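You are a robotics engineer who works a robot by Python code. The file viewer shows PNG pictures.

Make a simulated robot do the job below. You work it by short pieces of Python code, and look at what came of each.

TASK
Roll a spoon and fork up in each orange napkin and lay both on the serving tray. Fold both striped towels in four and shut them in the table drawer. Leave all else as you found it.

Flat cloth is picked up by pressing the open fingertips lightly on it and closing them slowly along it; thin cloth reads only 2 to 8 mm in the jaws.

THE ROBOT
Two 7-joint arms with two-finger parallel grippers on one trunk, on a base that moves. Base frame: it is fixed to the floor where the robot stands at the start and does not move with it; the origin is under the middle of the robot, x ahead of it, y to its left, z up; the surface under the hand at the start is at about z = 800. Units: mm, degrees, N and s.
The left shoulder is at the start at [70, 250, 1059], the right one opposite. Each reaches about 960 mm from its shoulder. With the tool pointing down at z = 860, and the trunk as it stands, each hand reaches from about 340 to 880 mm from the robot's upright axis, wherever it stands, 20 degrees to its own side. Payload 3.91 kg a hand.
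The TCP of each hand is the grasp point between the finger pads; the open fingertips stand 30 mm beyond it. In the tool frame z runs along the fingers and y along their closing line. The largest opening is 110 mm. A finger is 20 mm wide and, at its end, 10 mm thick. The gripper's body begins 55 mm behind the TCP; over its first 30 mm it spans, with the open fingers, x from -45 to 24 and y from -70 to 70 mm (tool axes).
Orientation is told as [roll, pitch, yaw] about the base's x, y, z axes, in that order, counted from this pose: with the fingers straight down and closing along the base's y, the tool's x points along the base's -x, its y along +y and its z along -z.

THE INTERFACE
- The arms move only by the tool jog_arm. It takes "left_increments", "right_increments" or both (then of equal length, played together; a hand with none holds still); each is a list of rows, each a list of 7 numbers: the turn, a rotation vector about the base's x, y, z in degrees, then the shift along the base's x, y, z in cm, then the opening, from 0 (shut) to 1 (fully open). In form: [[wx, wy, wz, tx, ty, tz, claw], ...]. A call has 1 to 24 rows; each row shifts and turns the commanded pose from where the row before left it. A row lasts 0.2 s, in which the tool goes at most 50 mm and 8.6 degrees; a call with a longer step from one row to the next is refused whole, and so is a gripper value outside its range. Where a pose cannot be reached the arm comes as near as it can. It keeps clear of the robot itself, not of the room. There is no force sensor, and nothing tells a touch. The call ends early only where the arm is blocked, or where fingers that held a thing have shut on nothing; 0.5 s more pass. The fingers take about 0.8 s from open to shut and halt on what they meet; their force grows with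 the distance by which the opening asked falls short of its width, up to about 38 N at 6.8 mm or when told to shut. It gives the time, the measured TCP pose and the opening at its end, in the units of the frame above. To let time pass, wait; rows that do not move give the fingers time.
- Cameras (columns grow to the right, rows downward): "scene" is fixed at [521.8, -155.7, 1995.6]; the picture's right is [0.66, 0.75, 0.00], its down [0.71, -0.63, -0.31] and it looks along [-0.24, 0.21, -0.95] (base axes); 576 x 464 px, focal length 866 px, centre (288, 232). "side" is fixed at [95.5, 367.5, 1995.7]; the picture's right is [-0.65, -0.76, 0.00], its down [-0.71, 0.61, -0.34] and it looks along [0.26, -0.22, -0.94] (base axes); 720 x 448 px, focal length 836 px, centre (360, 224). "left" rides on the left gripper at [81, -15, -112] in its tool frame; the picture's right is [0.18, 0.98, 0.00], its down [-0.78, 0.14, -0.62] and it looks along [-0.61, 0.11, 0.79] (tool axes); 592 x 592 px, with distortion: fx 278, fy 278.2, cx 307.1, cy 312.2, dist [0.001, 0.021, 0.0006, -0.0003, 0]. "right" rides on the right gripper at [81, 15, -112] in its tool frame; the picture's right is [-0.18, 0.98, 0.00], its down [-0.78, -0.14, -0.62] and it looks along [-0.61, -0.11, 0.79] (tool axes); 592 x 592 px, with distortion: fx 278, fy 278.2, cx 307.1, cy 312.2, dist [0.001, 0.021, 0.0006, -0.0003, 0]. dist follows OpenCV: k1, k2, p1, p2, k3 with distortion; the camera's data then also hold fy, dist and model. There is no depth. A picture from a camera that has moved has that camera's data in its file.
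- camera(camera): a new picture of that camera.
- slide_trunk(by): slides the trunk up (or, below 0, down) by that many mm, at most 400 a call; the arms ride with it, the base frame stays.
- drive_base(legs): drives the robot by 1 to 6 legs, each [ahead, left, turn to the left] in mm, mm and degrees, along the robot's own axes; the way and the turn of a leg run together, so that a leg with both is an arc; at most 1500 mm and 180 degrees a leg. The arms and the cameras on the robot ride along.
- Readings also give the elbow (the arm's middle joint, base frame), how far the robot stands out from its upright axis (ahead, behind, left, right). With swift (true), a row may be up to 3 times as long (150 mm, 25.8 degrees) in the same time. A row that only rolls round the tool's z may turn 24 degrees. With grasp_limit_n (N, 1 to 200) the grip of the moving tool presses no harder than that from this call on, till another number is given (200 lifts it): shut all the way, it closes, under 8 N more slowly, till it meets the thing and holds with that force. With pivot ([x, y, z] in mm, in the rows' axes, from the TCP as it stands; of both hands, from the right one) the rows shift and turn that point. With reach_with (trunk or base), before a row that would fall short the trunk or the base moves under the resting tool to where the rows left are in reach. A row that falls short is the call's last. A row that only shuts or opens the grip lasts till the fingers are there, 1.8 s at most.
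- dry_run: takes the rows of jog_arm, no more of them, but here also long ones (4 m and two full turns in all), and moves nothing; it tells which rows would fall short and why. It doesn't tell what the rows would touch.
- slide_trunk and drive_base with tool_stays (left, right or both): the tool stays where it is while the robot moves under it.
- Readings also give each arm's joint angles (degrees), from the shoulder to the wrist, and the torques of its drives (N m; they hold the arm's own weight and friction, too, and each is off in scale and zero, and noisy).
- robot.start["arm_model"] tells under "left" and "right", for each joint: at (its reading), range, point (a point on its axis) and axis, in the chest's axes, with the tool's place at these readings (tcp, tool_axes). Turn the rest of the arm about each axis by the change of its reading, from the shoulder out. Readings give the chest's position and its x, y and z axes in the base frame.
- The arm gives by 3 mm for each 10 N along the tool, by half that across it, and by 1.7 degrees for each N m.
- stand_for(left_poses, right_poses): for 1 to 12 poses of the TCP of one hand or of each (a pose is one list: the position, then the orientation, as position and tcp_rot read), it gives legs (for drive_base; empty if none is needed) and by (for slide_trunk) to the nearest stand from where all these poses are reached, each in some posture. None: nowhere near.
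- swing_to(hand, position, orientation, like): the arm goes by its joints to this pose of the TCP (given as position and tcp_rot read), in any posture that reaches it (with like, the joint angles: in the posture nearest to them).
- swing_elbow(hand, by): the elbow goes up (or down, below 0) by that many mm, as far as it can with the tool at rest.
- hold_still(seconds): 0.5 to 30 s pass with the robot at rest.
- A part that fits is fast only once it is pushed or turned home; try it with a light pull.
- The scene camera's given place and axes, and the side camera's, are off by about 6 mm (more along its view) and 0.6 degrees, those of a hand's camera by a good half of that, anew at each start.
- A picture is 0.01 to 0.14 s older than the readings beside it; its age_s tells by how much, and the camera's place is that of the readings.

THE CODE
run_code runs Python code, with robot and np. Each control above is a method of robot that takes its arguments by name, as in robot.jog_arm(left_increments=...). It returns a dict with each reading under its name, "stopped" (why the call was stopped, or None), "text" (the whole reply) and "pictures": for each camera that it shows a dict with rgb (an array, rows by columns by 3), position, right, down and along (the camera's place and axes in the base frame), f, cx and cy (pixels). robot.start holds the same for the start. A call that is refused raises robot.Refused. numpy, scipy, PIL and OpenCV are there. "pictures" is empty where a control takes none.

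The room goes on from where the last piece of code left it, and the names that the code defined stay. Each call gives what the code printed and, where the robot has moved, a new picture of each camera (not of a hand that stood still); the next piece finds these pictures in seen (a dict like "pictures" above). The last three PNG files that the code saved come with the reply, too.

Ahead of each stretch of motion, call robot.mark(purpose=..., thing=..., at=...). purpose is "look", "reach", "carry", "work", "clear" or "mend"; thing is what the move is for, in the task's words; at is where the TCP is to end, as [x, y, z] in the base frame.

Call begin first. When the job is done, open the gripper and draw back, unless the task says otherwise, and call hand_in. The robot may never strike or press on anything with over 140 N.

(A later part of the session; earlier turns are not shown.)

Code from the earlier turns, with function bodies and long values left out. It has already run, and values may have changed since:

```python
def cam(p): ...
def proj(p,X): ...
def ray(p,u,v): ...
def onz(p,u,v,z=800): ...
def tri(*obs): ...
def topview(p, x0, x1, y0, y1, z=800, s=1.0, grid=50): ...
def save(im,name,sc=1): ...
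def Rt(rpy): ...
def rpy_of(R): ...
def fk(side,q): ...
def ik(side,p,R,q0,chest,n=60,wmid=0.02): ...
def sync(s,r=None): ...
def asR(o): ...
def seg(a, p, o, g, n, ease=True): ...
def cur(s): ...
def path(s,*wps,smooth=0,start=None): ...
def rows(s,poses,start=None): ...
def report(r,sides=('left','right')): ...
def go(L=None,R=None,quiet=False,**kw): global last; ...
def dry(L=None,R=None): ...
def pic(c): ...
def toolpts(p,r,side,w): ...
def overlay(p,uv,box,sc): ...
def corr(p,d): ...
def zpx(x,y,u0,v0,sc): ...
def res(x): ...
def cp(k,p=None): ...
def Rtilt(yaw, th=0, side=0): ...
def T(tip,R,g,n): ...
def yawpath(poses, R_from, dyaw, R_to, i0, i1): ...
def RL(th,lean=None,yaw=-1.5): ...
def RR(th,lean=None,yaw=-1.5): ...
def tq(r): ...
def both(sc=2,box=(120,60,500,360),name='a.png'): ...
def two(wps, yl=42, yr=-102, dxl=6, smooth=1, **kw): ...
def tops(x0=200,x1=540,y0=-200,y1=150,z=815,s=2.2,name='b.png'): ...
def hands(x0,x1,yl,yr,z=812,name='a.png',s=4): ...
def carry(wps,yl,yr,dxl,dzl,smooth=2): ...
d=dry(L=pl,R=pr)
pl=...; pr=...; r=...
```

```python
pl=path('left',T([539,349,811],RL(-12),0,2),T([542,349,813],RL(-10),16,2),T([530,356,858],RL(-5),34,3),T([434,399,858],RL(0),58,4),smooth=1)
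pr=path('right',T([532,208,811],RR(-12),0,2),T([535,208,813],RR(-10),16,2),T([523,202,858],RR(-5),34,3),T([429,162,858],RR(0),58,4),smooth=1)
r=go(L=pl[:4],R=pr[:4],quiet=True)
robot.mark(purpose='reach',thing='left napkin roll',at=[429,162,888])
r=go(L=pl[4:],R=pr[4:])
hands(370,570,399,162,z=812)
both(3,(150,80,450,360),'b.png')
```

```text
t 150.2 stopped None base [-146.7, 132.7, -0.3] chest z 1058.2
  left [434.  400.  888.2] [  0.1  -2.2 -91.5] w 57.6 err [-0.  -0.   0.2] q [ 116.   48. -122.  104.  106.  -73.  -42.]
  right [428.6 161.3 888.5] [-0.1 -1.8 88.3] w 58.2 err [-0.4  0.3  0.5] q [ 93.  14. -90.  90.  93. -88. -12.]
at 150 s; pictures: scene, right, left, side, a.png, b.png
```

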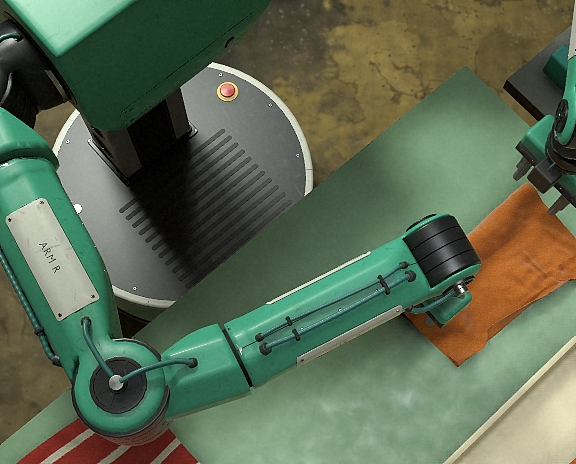

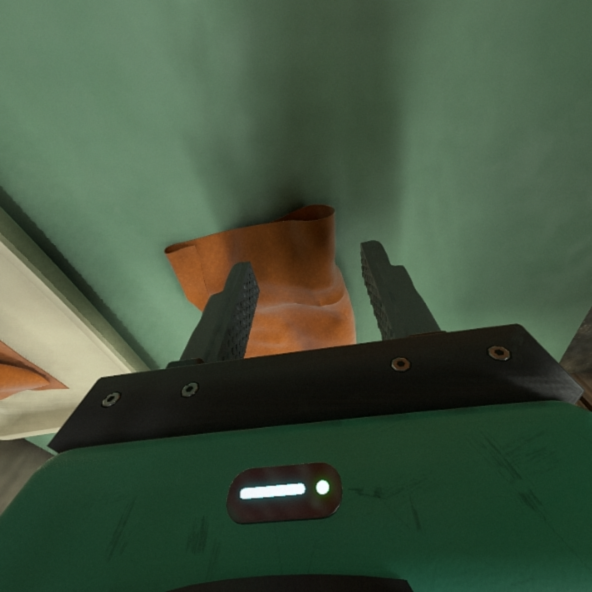

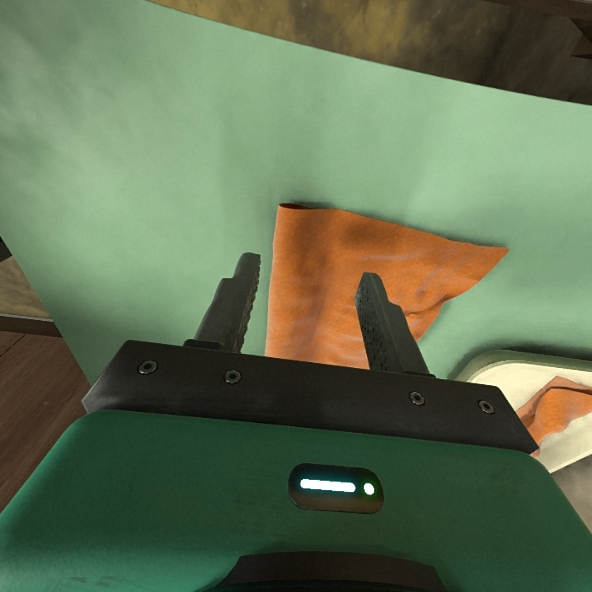

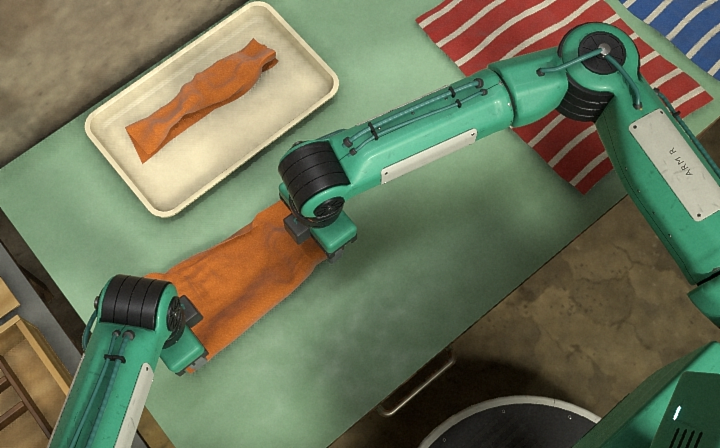

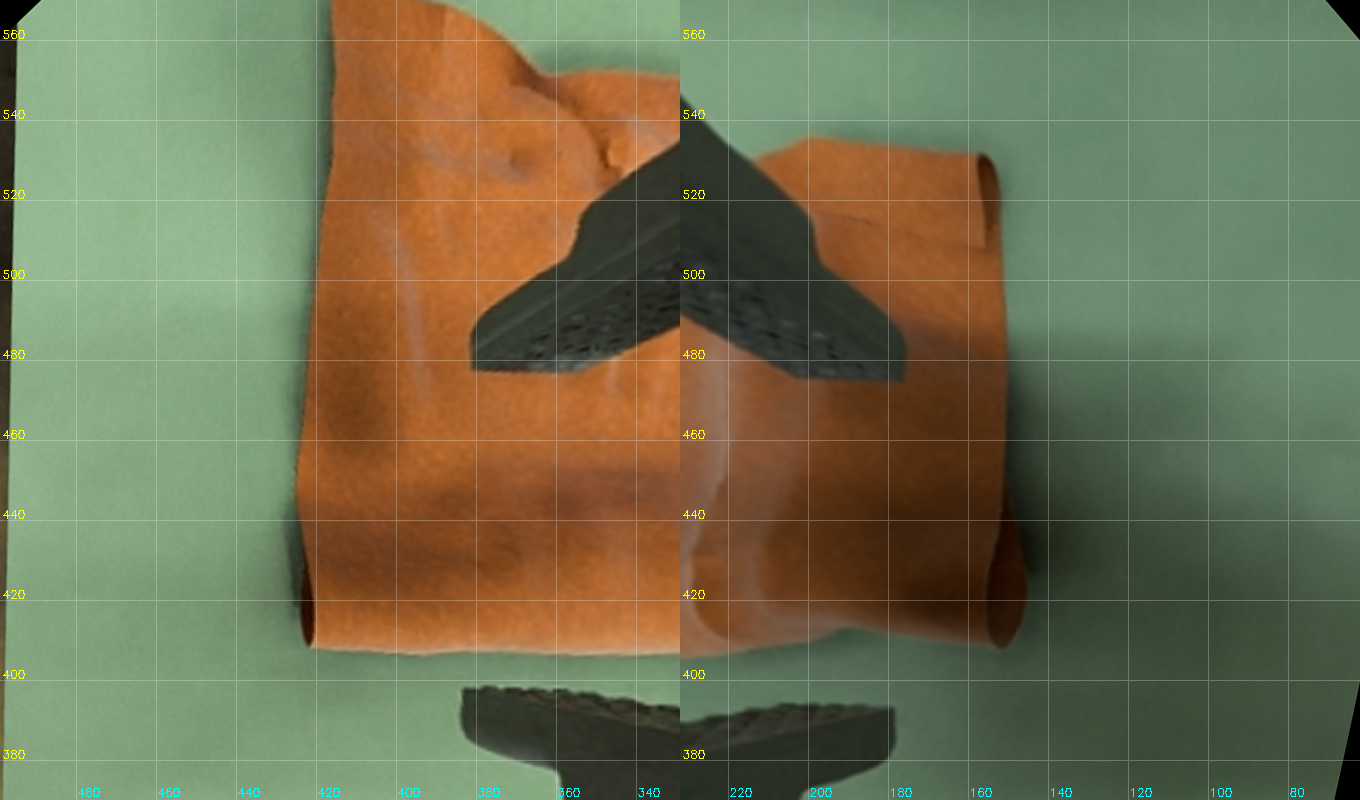

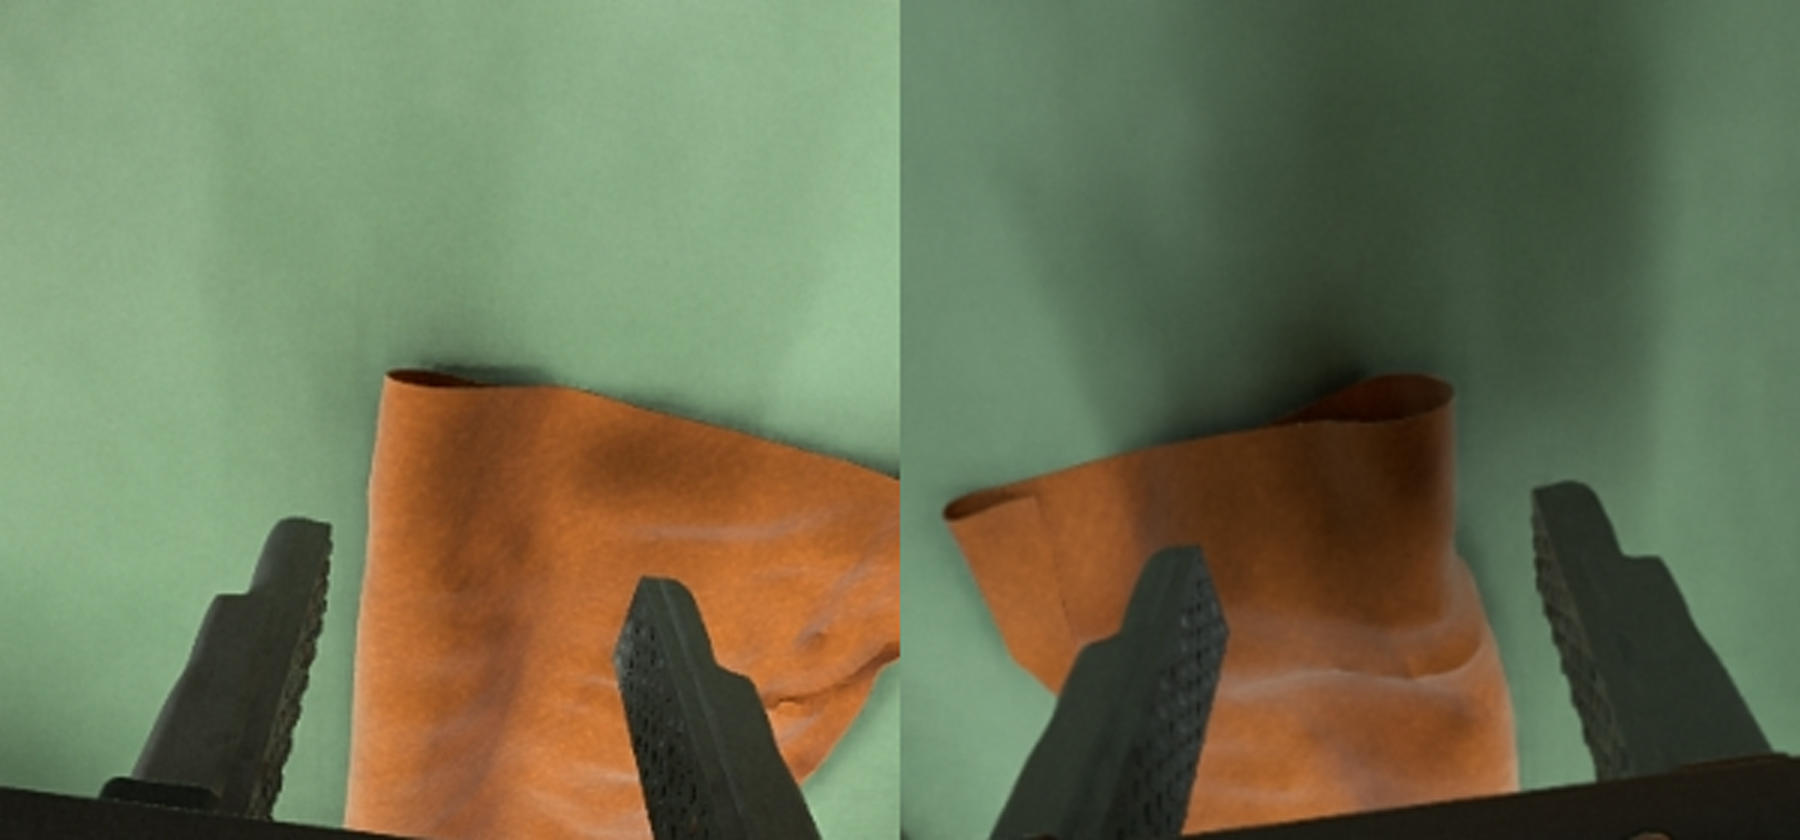

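```python
r=go(L=path('left',T([431,403,801.5],RL(0),54,4)),R=path('right',T([430.5,164,802],RR(0),52,4)));tq(r)
both(3,(150,150,450,360),'b.png')
r=go(L=path('left',T([431,403,801.5],RL(0),0,9)),R=path('right',T([428,164,802],RR(0),0,9)),grasp_limit_n=30);tq(r)
both(3,(150,150,450,360))
tops(340,580,110,460,z=815,name='c.png')
```

```text
t 151.5 stopped None base [-146.7, 132.7, -0.3] chest z 1058.5
  left [430.9 403.4 832.9] [  0.2  -2.2 -91.6] w 54.6 err [-0.1 -0.6  1.4] q [ 112.   48. -124.  104.  101.  -68.  -42.]
  right [430.1 163.6 834.5] [-0.2 -1.7 88.4] w 52.2 err [-0.4  0.6  2.5] q [ 88.  14. -93.  90.  89. -85. -13.]
   tq [18.49, -4.5, 7.12, -1.64, -0.13, -0.3, 0.03] [18.72, 1.14, 12.32, -0.54, -0.04, -0.1, 0.07]
t 159.6 stopped None base [-146.7, 132.7, -0.3] chest z 1058.3
  left [431.5 403.5 832.9] [  0.   -2.3 -91.5] w 3.6 err [ 0.5 -0.5  1.4] q [ 112.   48. -124.  104.  102.  -68.  -42.]
  right [428.2 163.1 834.5] [-0.2 -2.  88.4] w 2.4 err [0.2 0.1 2.5] q [ 88.  14. -92.  90.  88. -85. -13.]
   tq [18.34, -4.78, 7.45, -1.14, -0.04, -0.14, -0.09] [18.91, 2.39, 11.32, 0.11, -0.03, -0.36, 0.12]
at 160 s; pictures: scene, right, left, side, b.png, a.png, c.png
```

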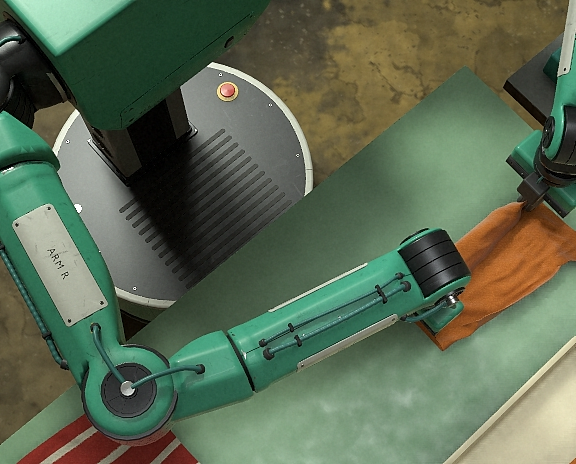

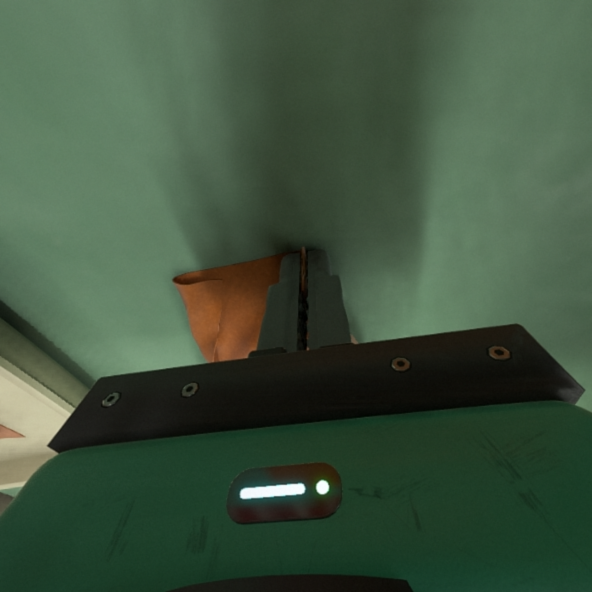

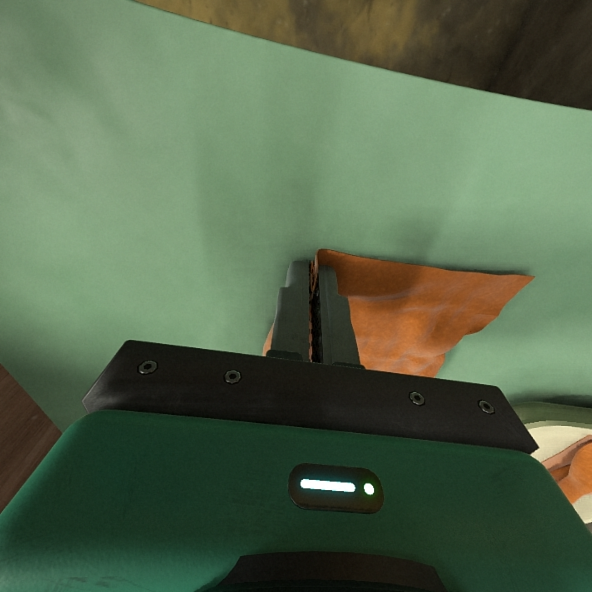

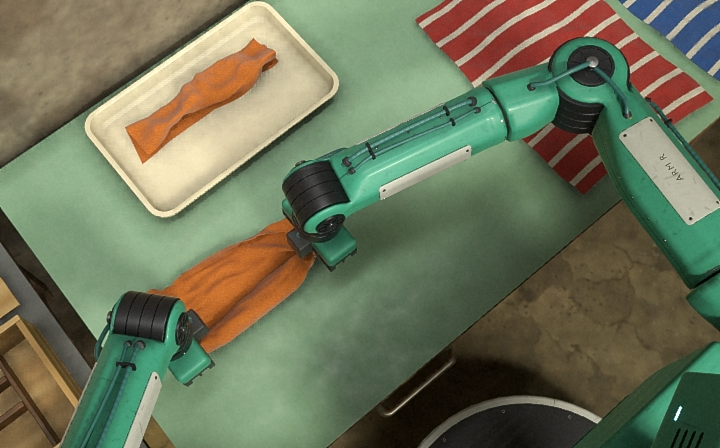

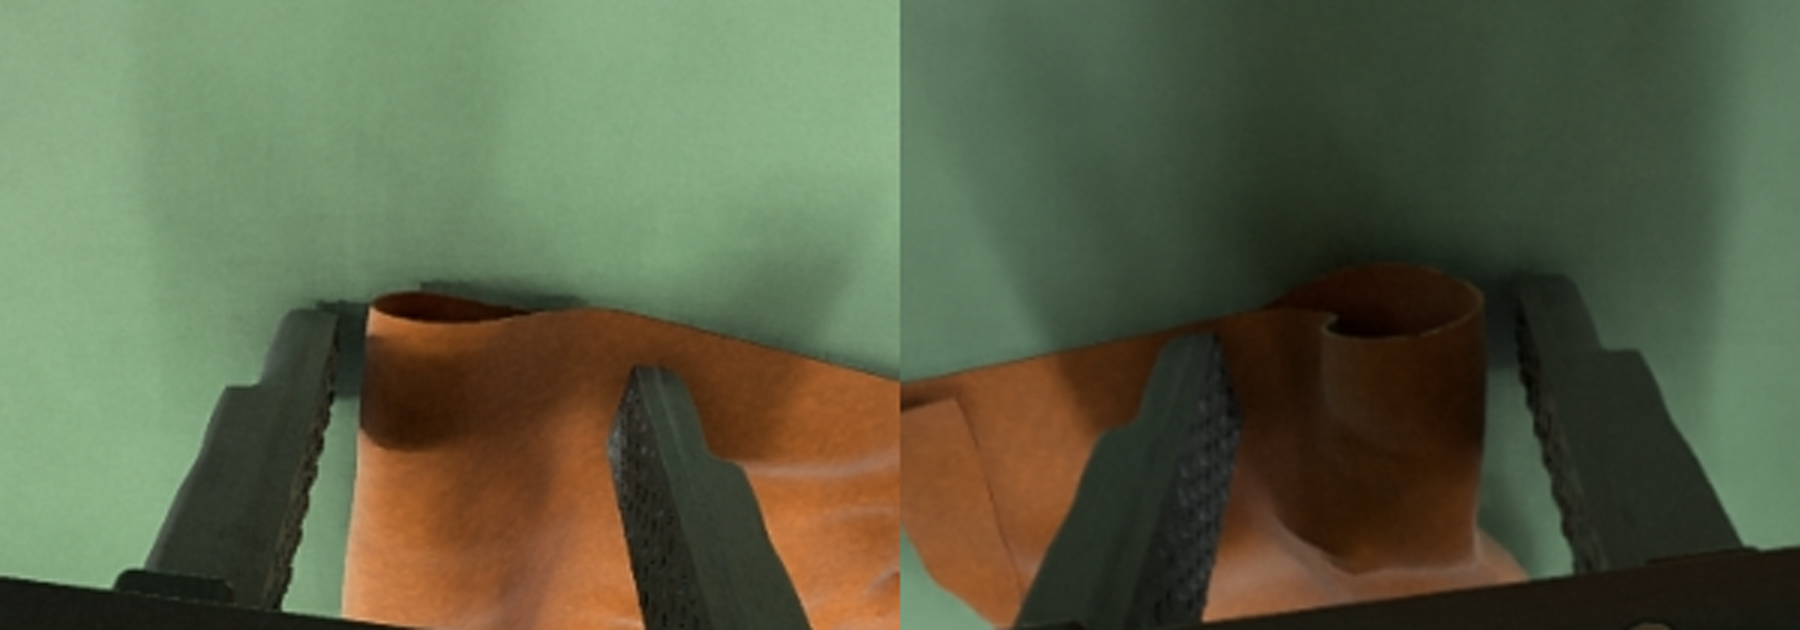

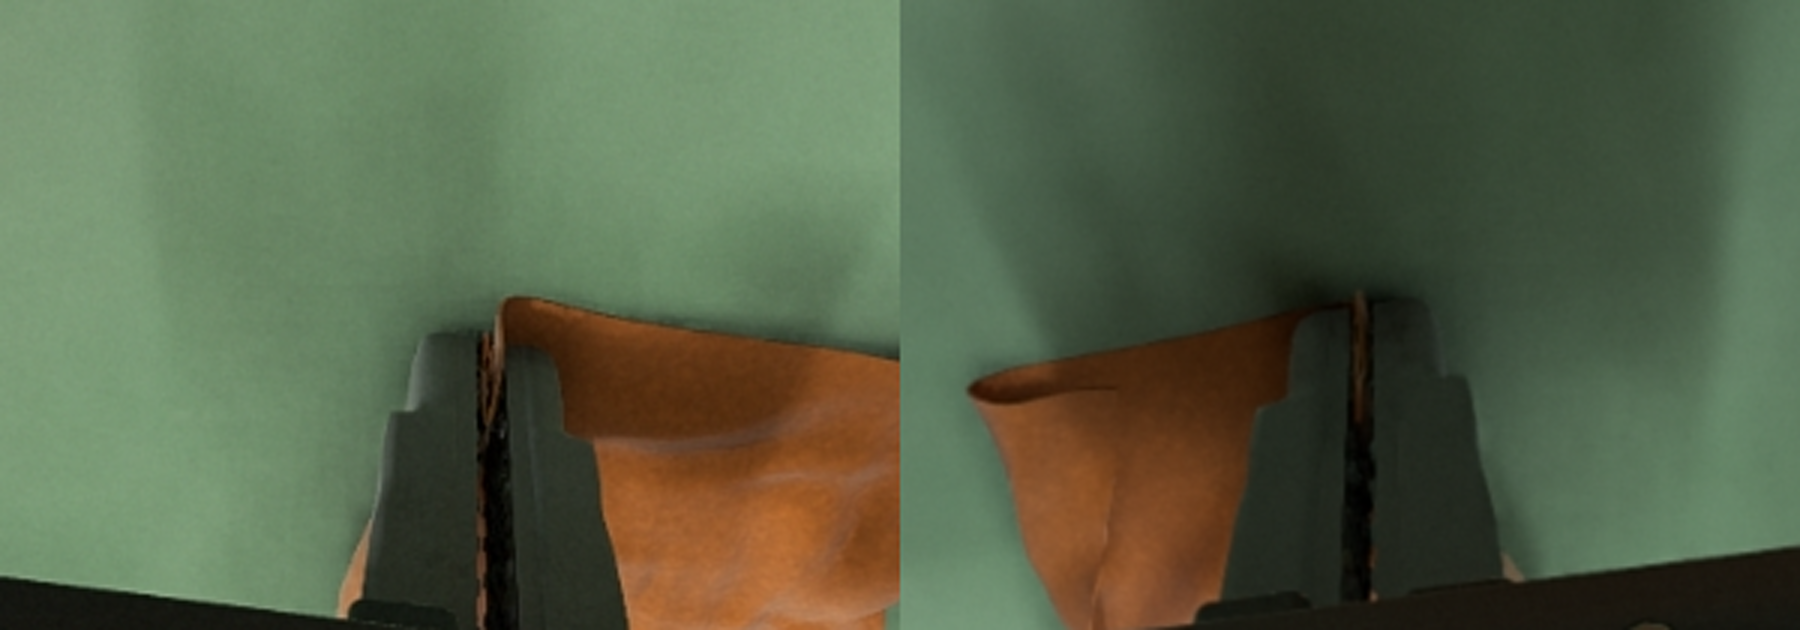

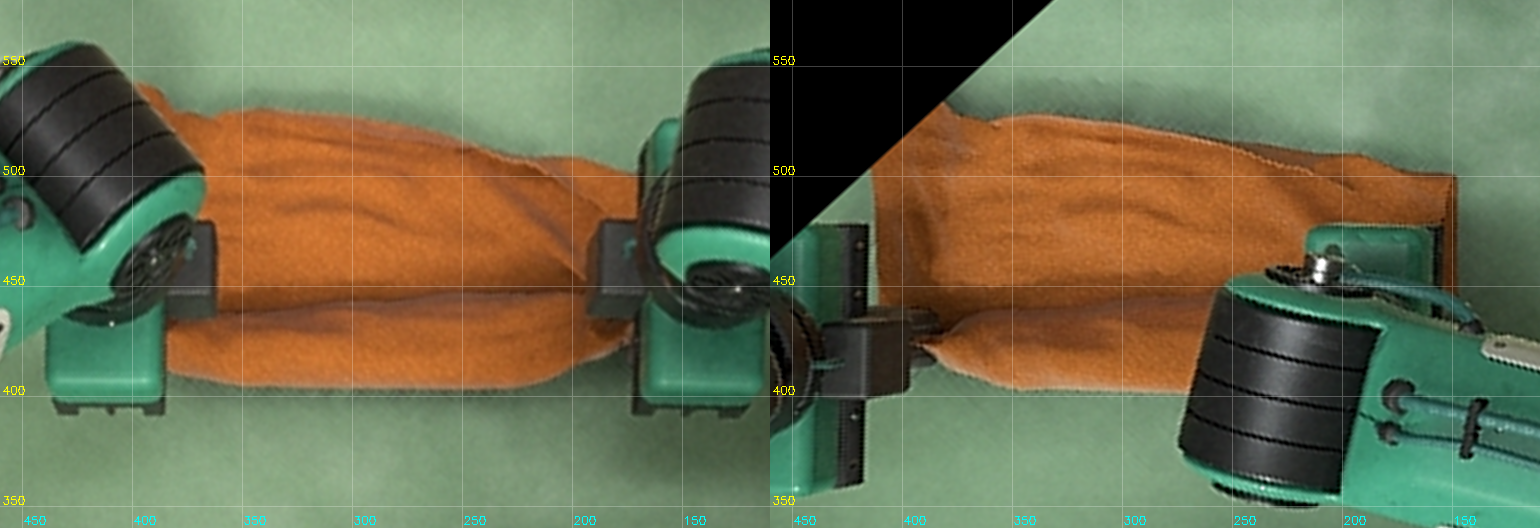

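```python
robot.mark(purpose='work',thing='left napkin roll',at=[425,163,940])
pl=path('left',T([428,403,850],RL(2),0,4),T([428,403,912],RL(8),0,4),smooth=1)
pr=path('right',T([425,163,850],RR(2),0,4),T([425,163,912],RR(8),0,4),smooth=1)
r=go(L=pl,R=pr)
both(3,(150,150,450,360))
tops(340,580,110,460,z=900,name='c.png')
```

```text
t 162.3 stopped None base [-146.7, 132.7, -0.3] chest z 1058.1
  left [424.2 403.4 941.5] [  7.8  -2.1 -91.8] w 3.6 err [ 0.3 -0.8 -0.2] q [ 123.   52. -121.  110.  102.  -73.  -39.]
  right [420.8 162.4 941.5] [-7.7 -1.8 88.7] w 2.4 err [-0.   0.3 -0.2] q [ 98.  15. -88.  96.  90. -90.  -8.]
at 162 s; pictures: scene, right, left, side, a.png, c.png
```

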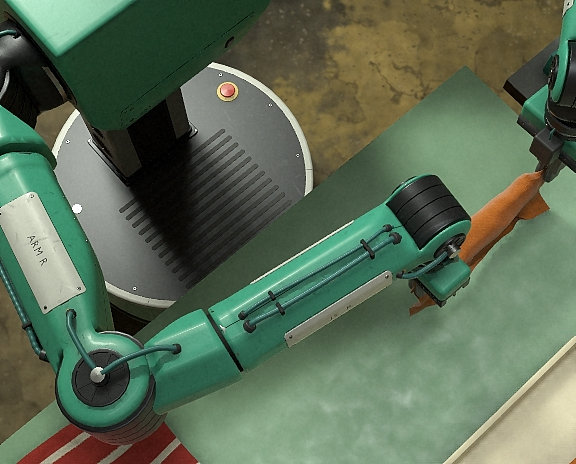

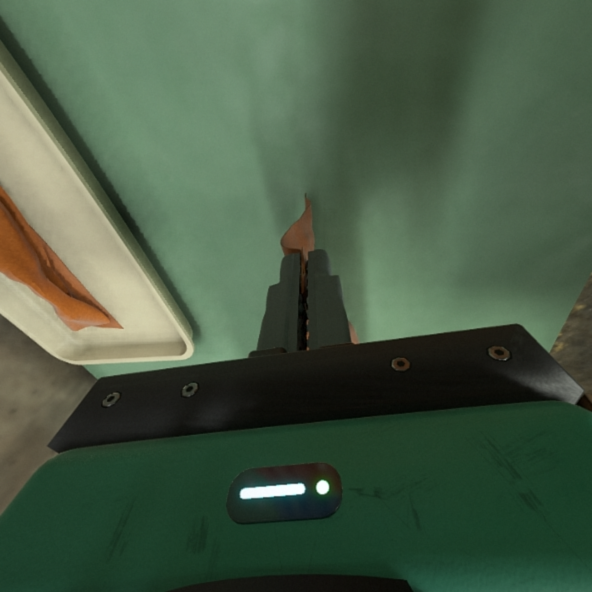

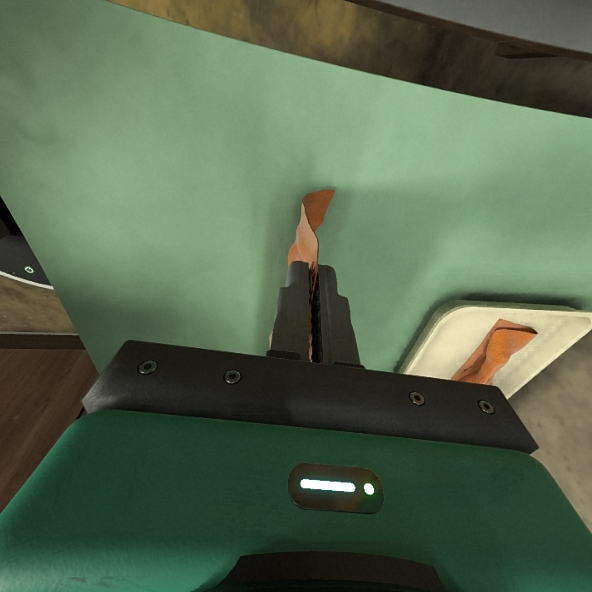

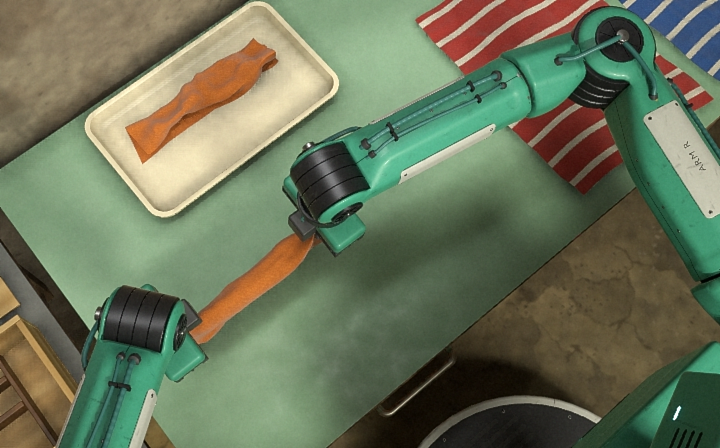

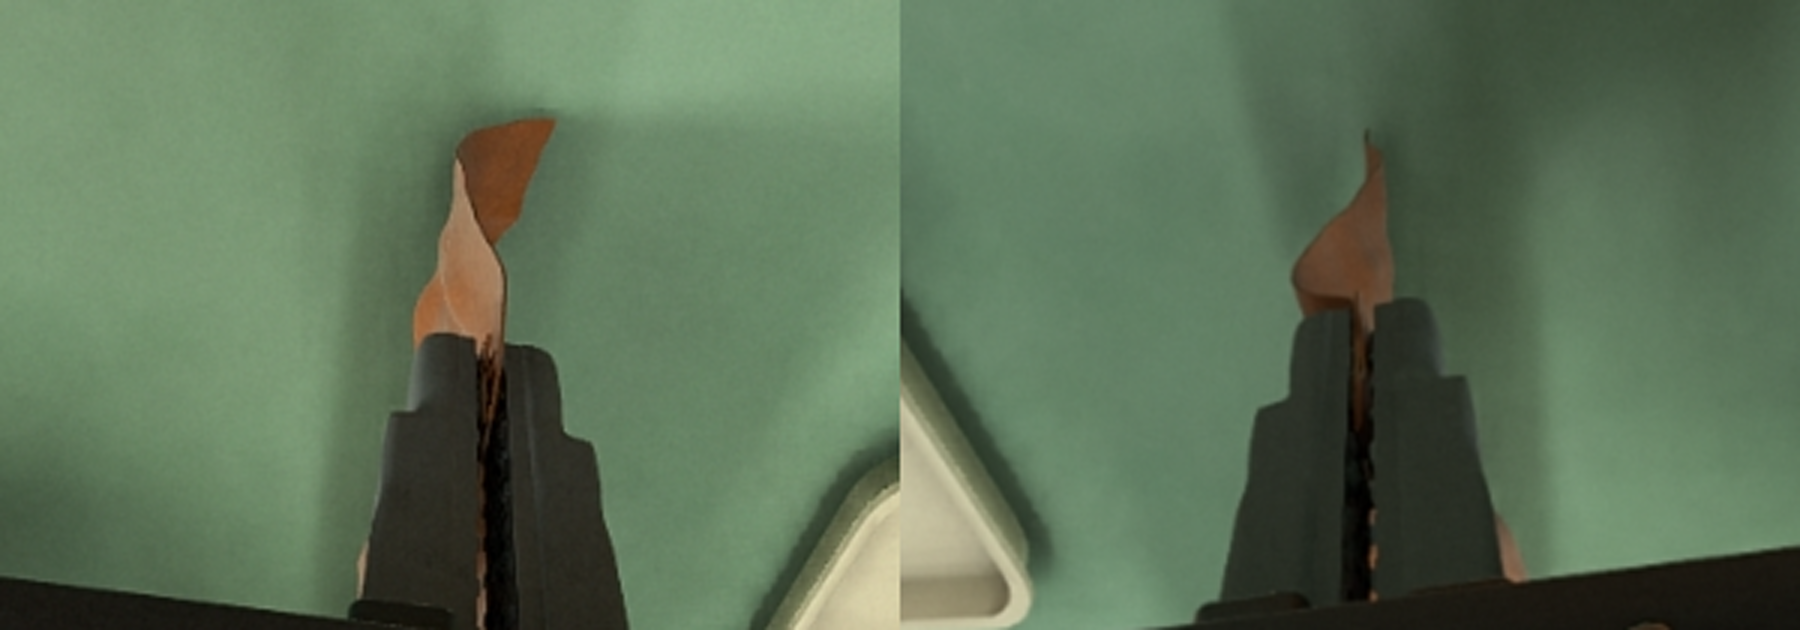

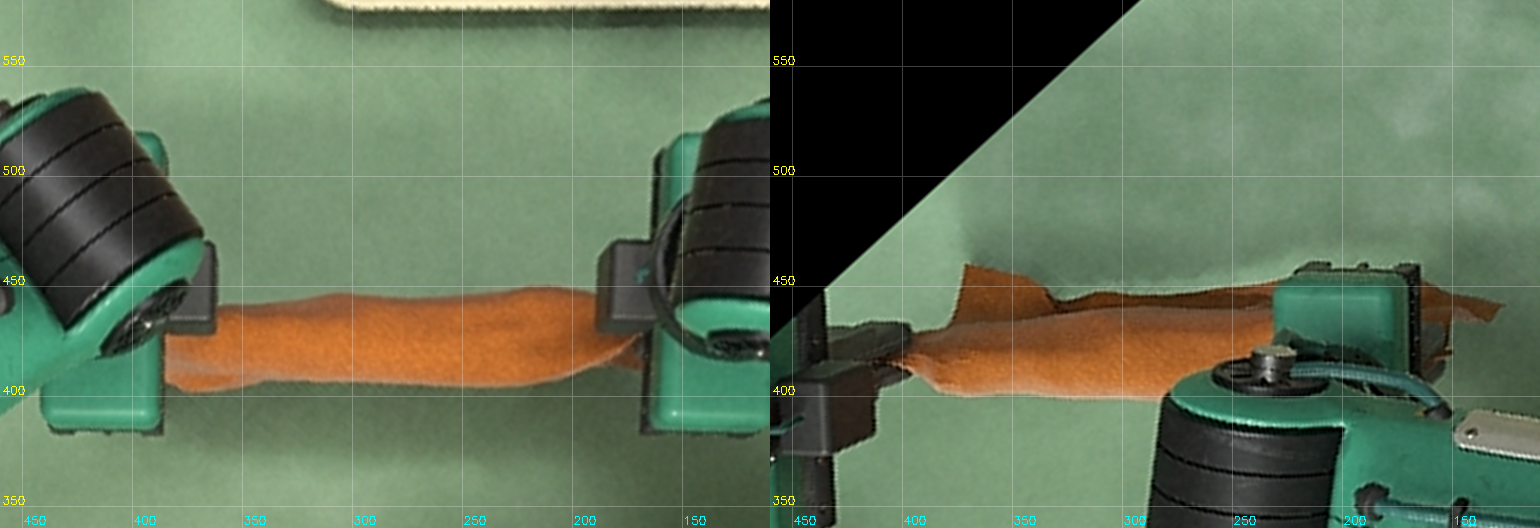

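```python
pl,pr=carry([(412,-141,924,6,6),(455,-141,897,4,3),(508,-141,848,2,4),(545,-141,813,0,4)],403,163,3,0,smooth=2)
d=dry(L=pl,R=pr)
if 'every row' in d['text']:
    robot.mark(purpose='work',thing='left napkin roll',at=list(pr[-1][0]))
    r=go(L=pl,R=pr)
    both(3,(100,150,480,360))
    tops(400,640,-30,320,z=812,name='c.png')
```

```text
every row is in reach
t 167.0 stopped None base [-146.7, 132.7, -0.3] chest z 1057.1
  left [549.3 262.6 843.7] [  0.   -2.3 -90.8] w 3.6 err [ 1.3 -0.4  0.7] q [ 104.   23. -116.   76.  109.  -71.  -43.]
  right [545.5  21.1 843. ] [-0.1 -1.8 89.5] w 2.4 err [0.5 0.1 0. ] q [ 89.  24. -92.  76.  91. -86. -38.]
at 167 s; pictures: scene, right, left, side, c.png
```

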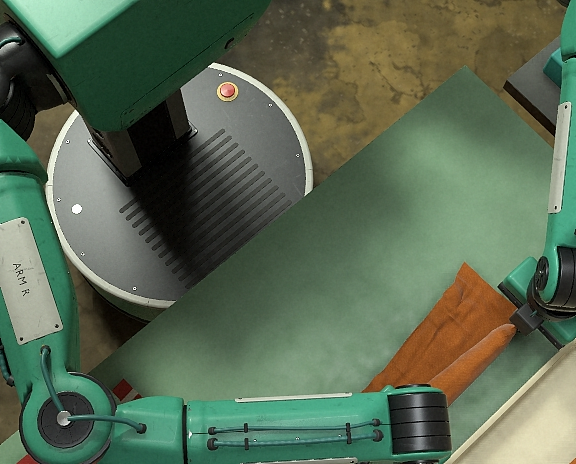

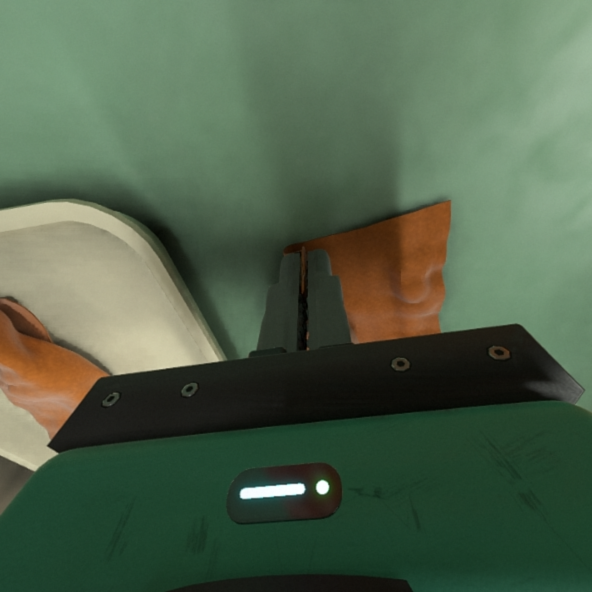

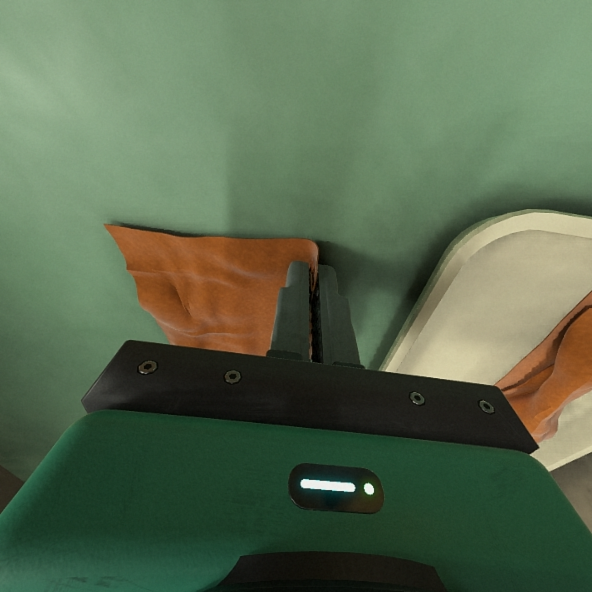

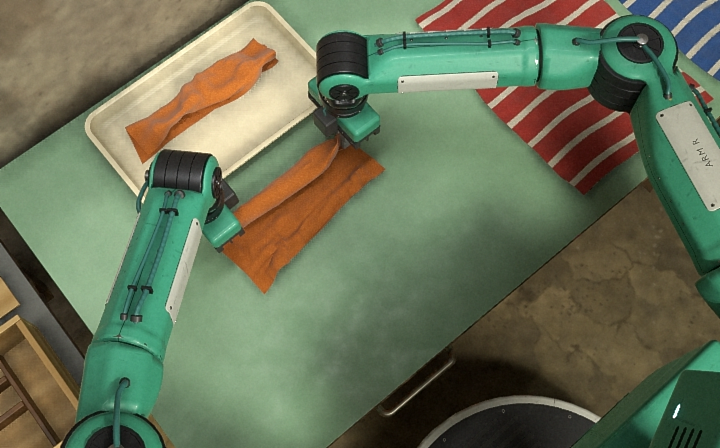

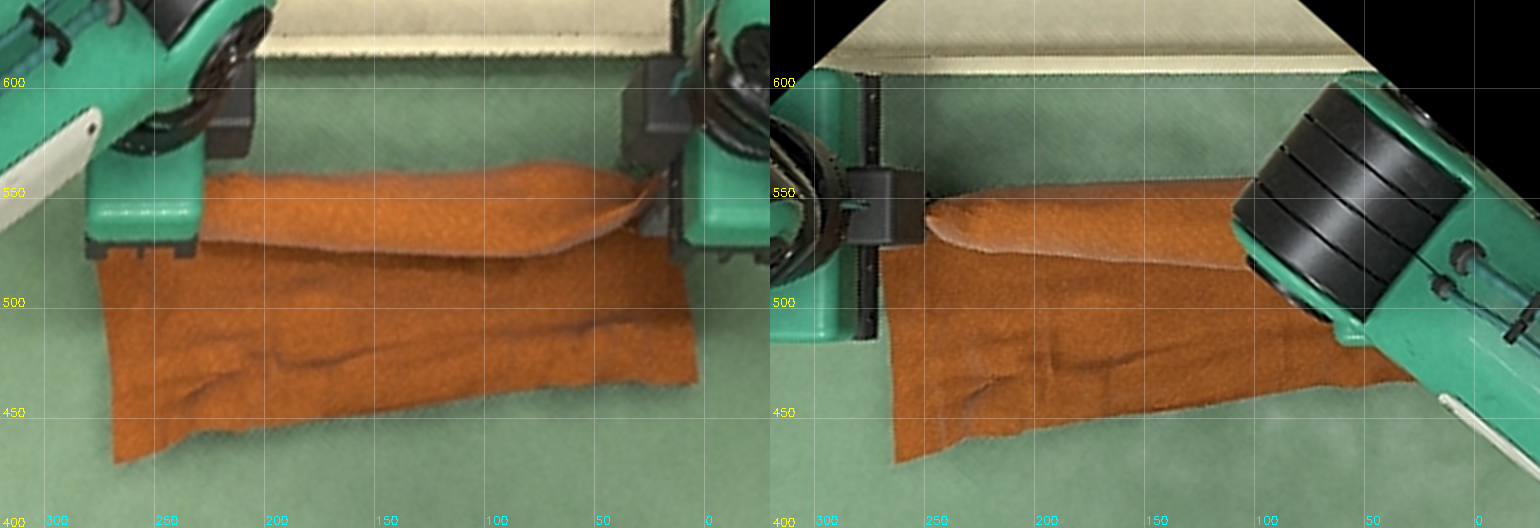

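```python
robot.mark(purpose='work',thing='left napkin roll',at=[482,22,835])
pl=path('left',T([538,262,819],RL(26,yaw=-0.5),0,4),T([519,262,821],RL(47,yaw=-0.5),0,4),T([504,262,817],RL(55,yaw=-0.5),0,3),smooth=1)
pr=path('right',T([536,22,820],RR(26,yaw=-0.5),0,4),T([519,22,823],RR(47,yaw=-0.5),0,4),T([506,22,818],RR(55,yaw=-0.5),0,3),smooth=1)
d=dry(L=pl,R=pr)
if 'every row' in d['text']:
    r=go(L=pl,R=pr);tq(r)
    both(3,(170,150,450,360))
    tops(400,640,-30,320,z=812,name='c.png')
```

```text
every row is in reach
t 169.8 stopped None base [-146.7, 132.7, -0.3] chest z 1058.3
  left [479.5 262.9 835.2] [ 54.9  -1.3 -92.4] w 3.6 err [ 0.  -0.4  1. ] q [ 103.   34. -125.  119.   25.  -66.   21.]
  right [480.8  20.9 835.4] [-55.2  -1.   91.1] w 2.4 err [-0.6 -0.3  0.2] q [  85.   36. -102.  117.   22.  -76.    6.]
   tq [20.8, -1.18, 8.77, -0.9, -0.78, -0.66, -0.03] [17.97, 1.95, 13.64, 0.07, -1.14, -0.45, 0.05]
at 171 s; pictures: scene, right, left, side, a.png, c.png
```

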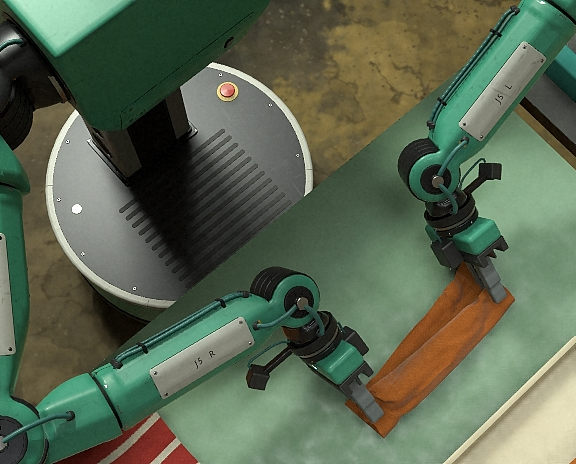

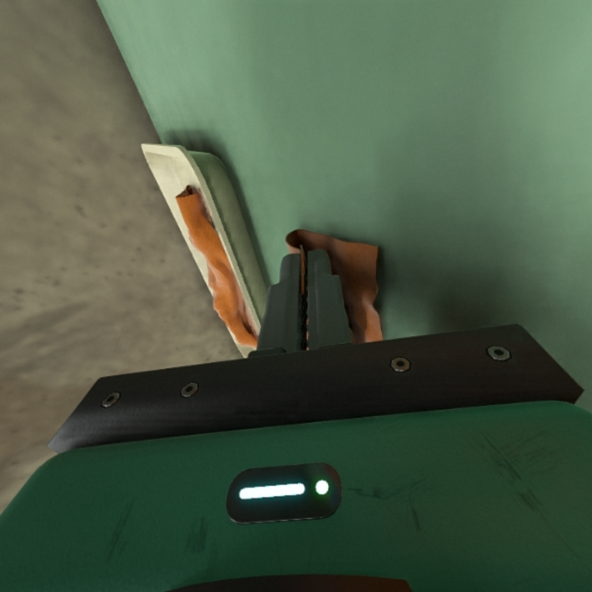

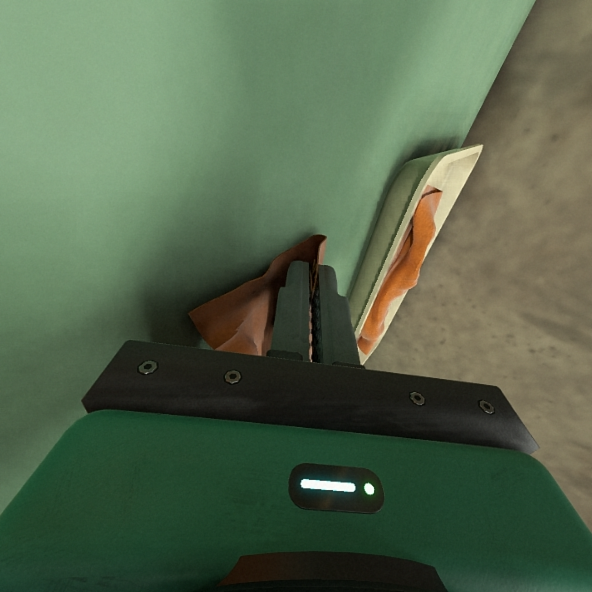

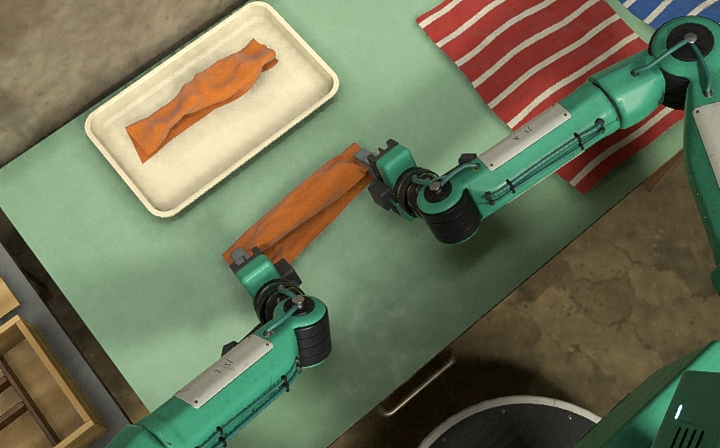

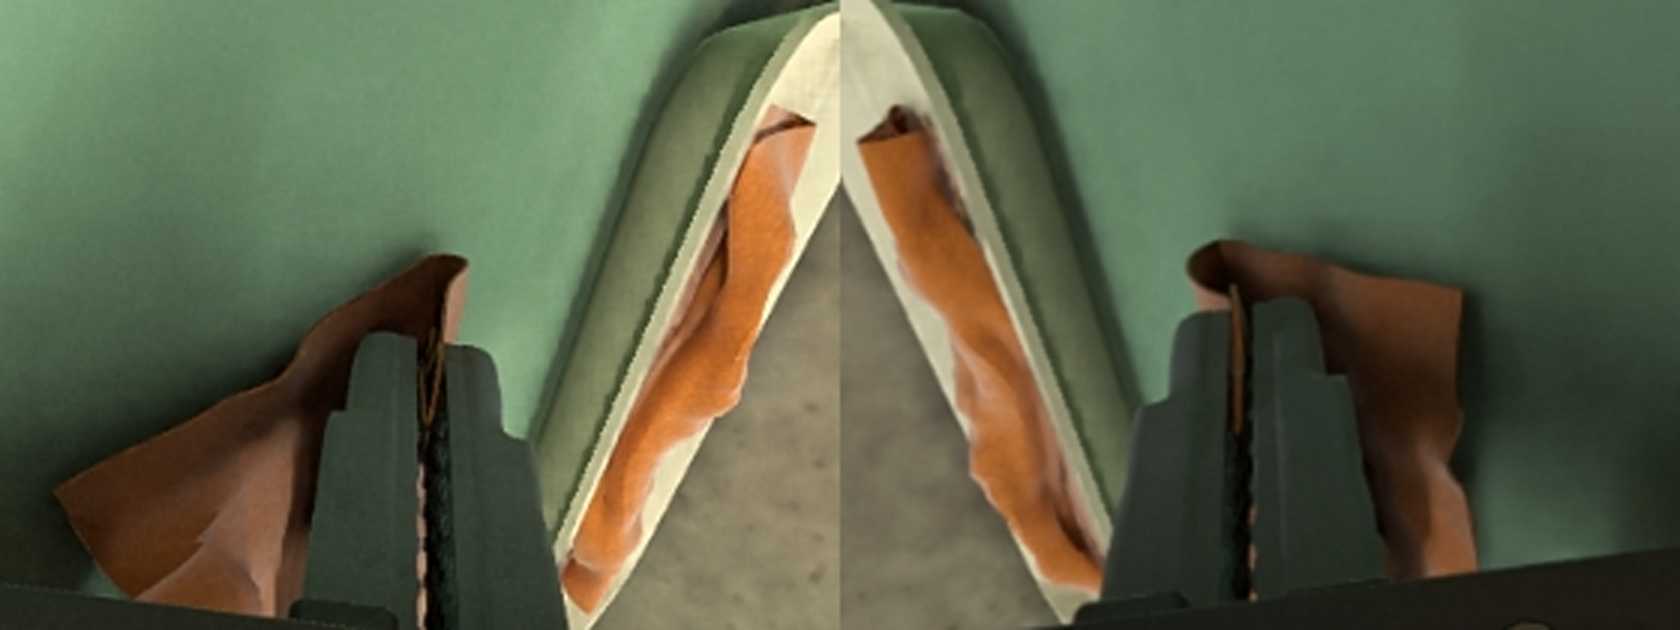

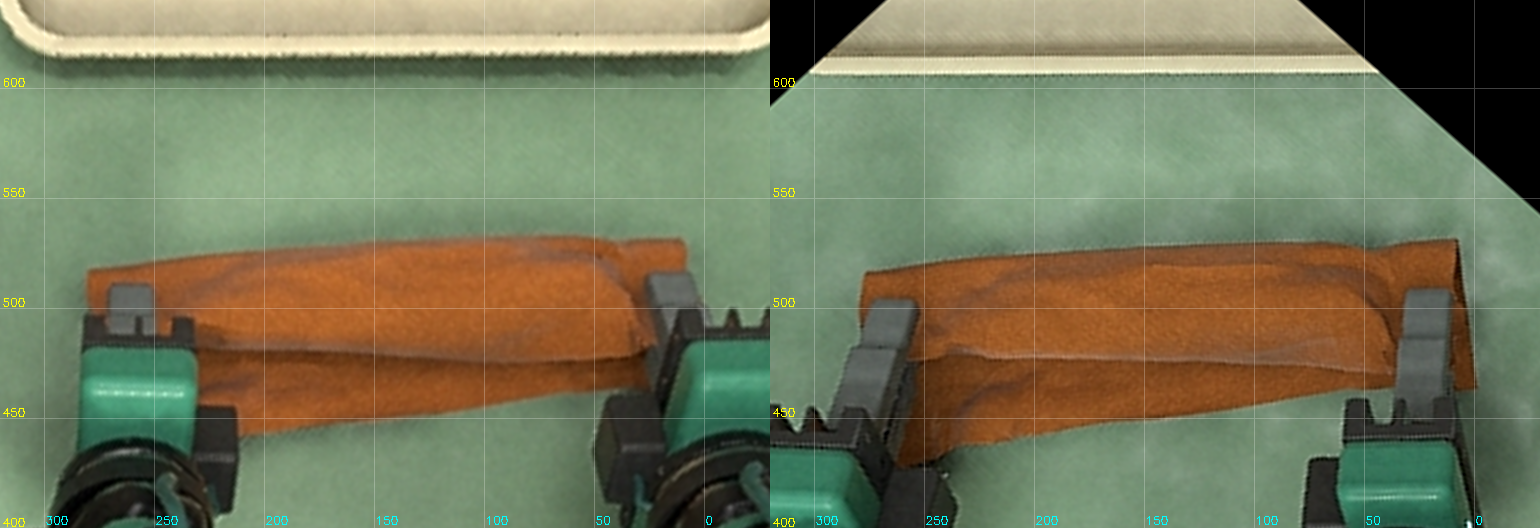

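```python
pl=path('left',T([492,262,817],RL(55,yaw=-0.5),0,2),T([489,262,821],RL(54,yaw=-0.5),13,2),T([462,263,846],RL(46),22,3),T([485,260,862],RL(0),58,7),smooth=1)
pr=path('right',T([499,22,818],RR(55,yaw=-0.5),0,2),T([496,22,822],RR(54,yaw=-0.5),13,2),T([466,21,848],RR(46),22,3),T([492,24,862],RR(0),62,7),smooth=1)
r=go(L=pl,R=pr)
hands(410,560,260,24,z=812)
both(3,(170,130,450,360),'b.png')
tops(400,640,-30,320,z=812,name='c.png')
```

```text
t 177.2 stopped None base [-146.7, 132.7, -0.3] chest z 1058.1
  left [485.3 260.6 893. ] [ -0.3  -2.4 -91.5] w 57.6 err [ 0.3 -0.4  1. ] q [ 111.   28. -116.   91.  110.  -73.  -36.]
  right [490.9  23.  892.5] [-0.1 -2.1 88.8] w 61.8 err [-1.1  0.   0.5] q [ 93.  29. -90.  89.  93. -89. -29.]
at 177 s; pictures: scene, right, left, side, a.png, b.png, c.png
```

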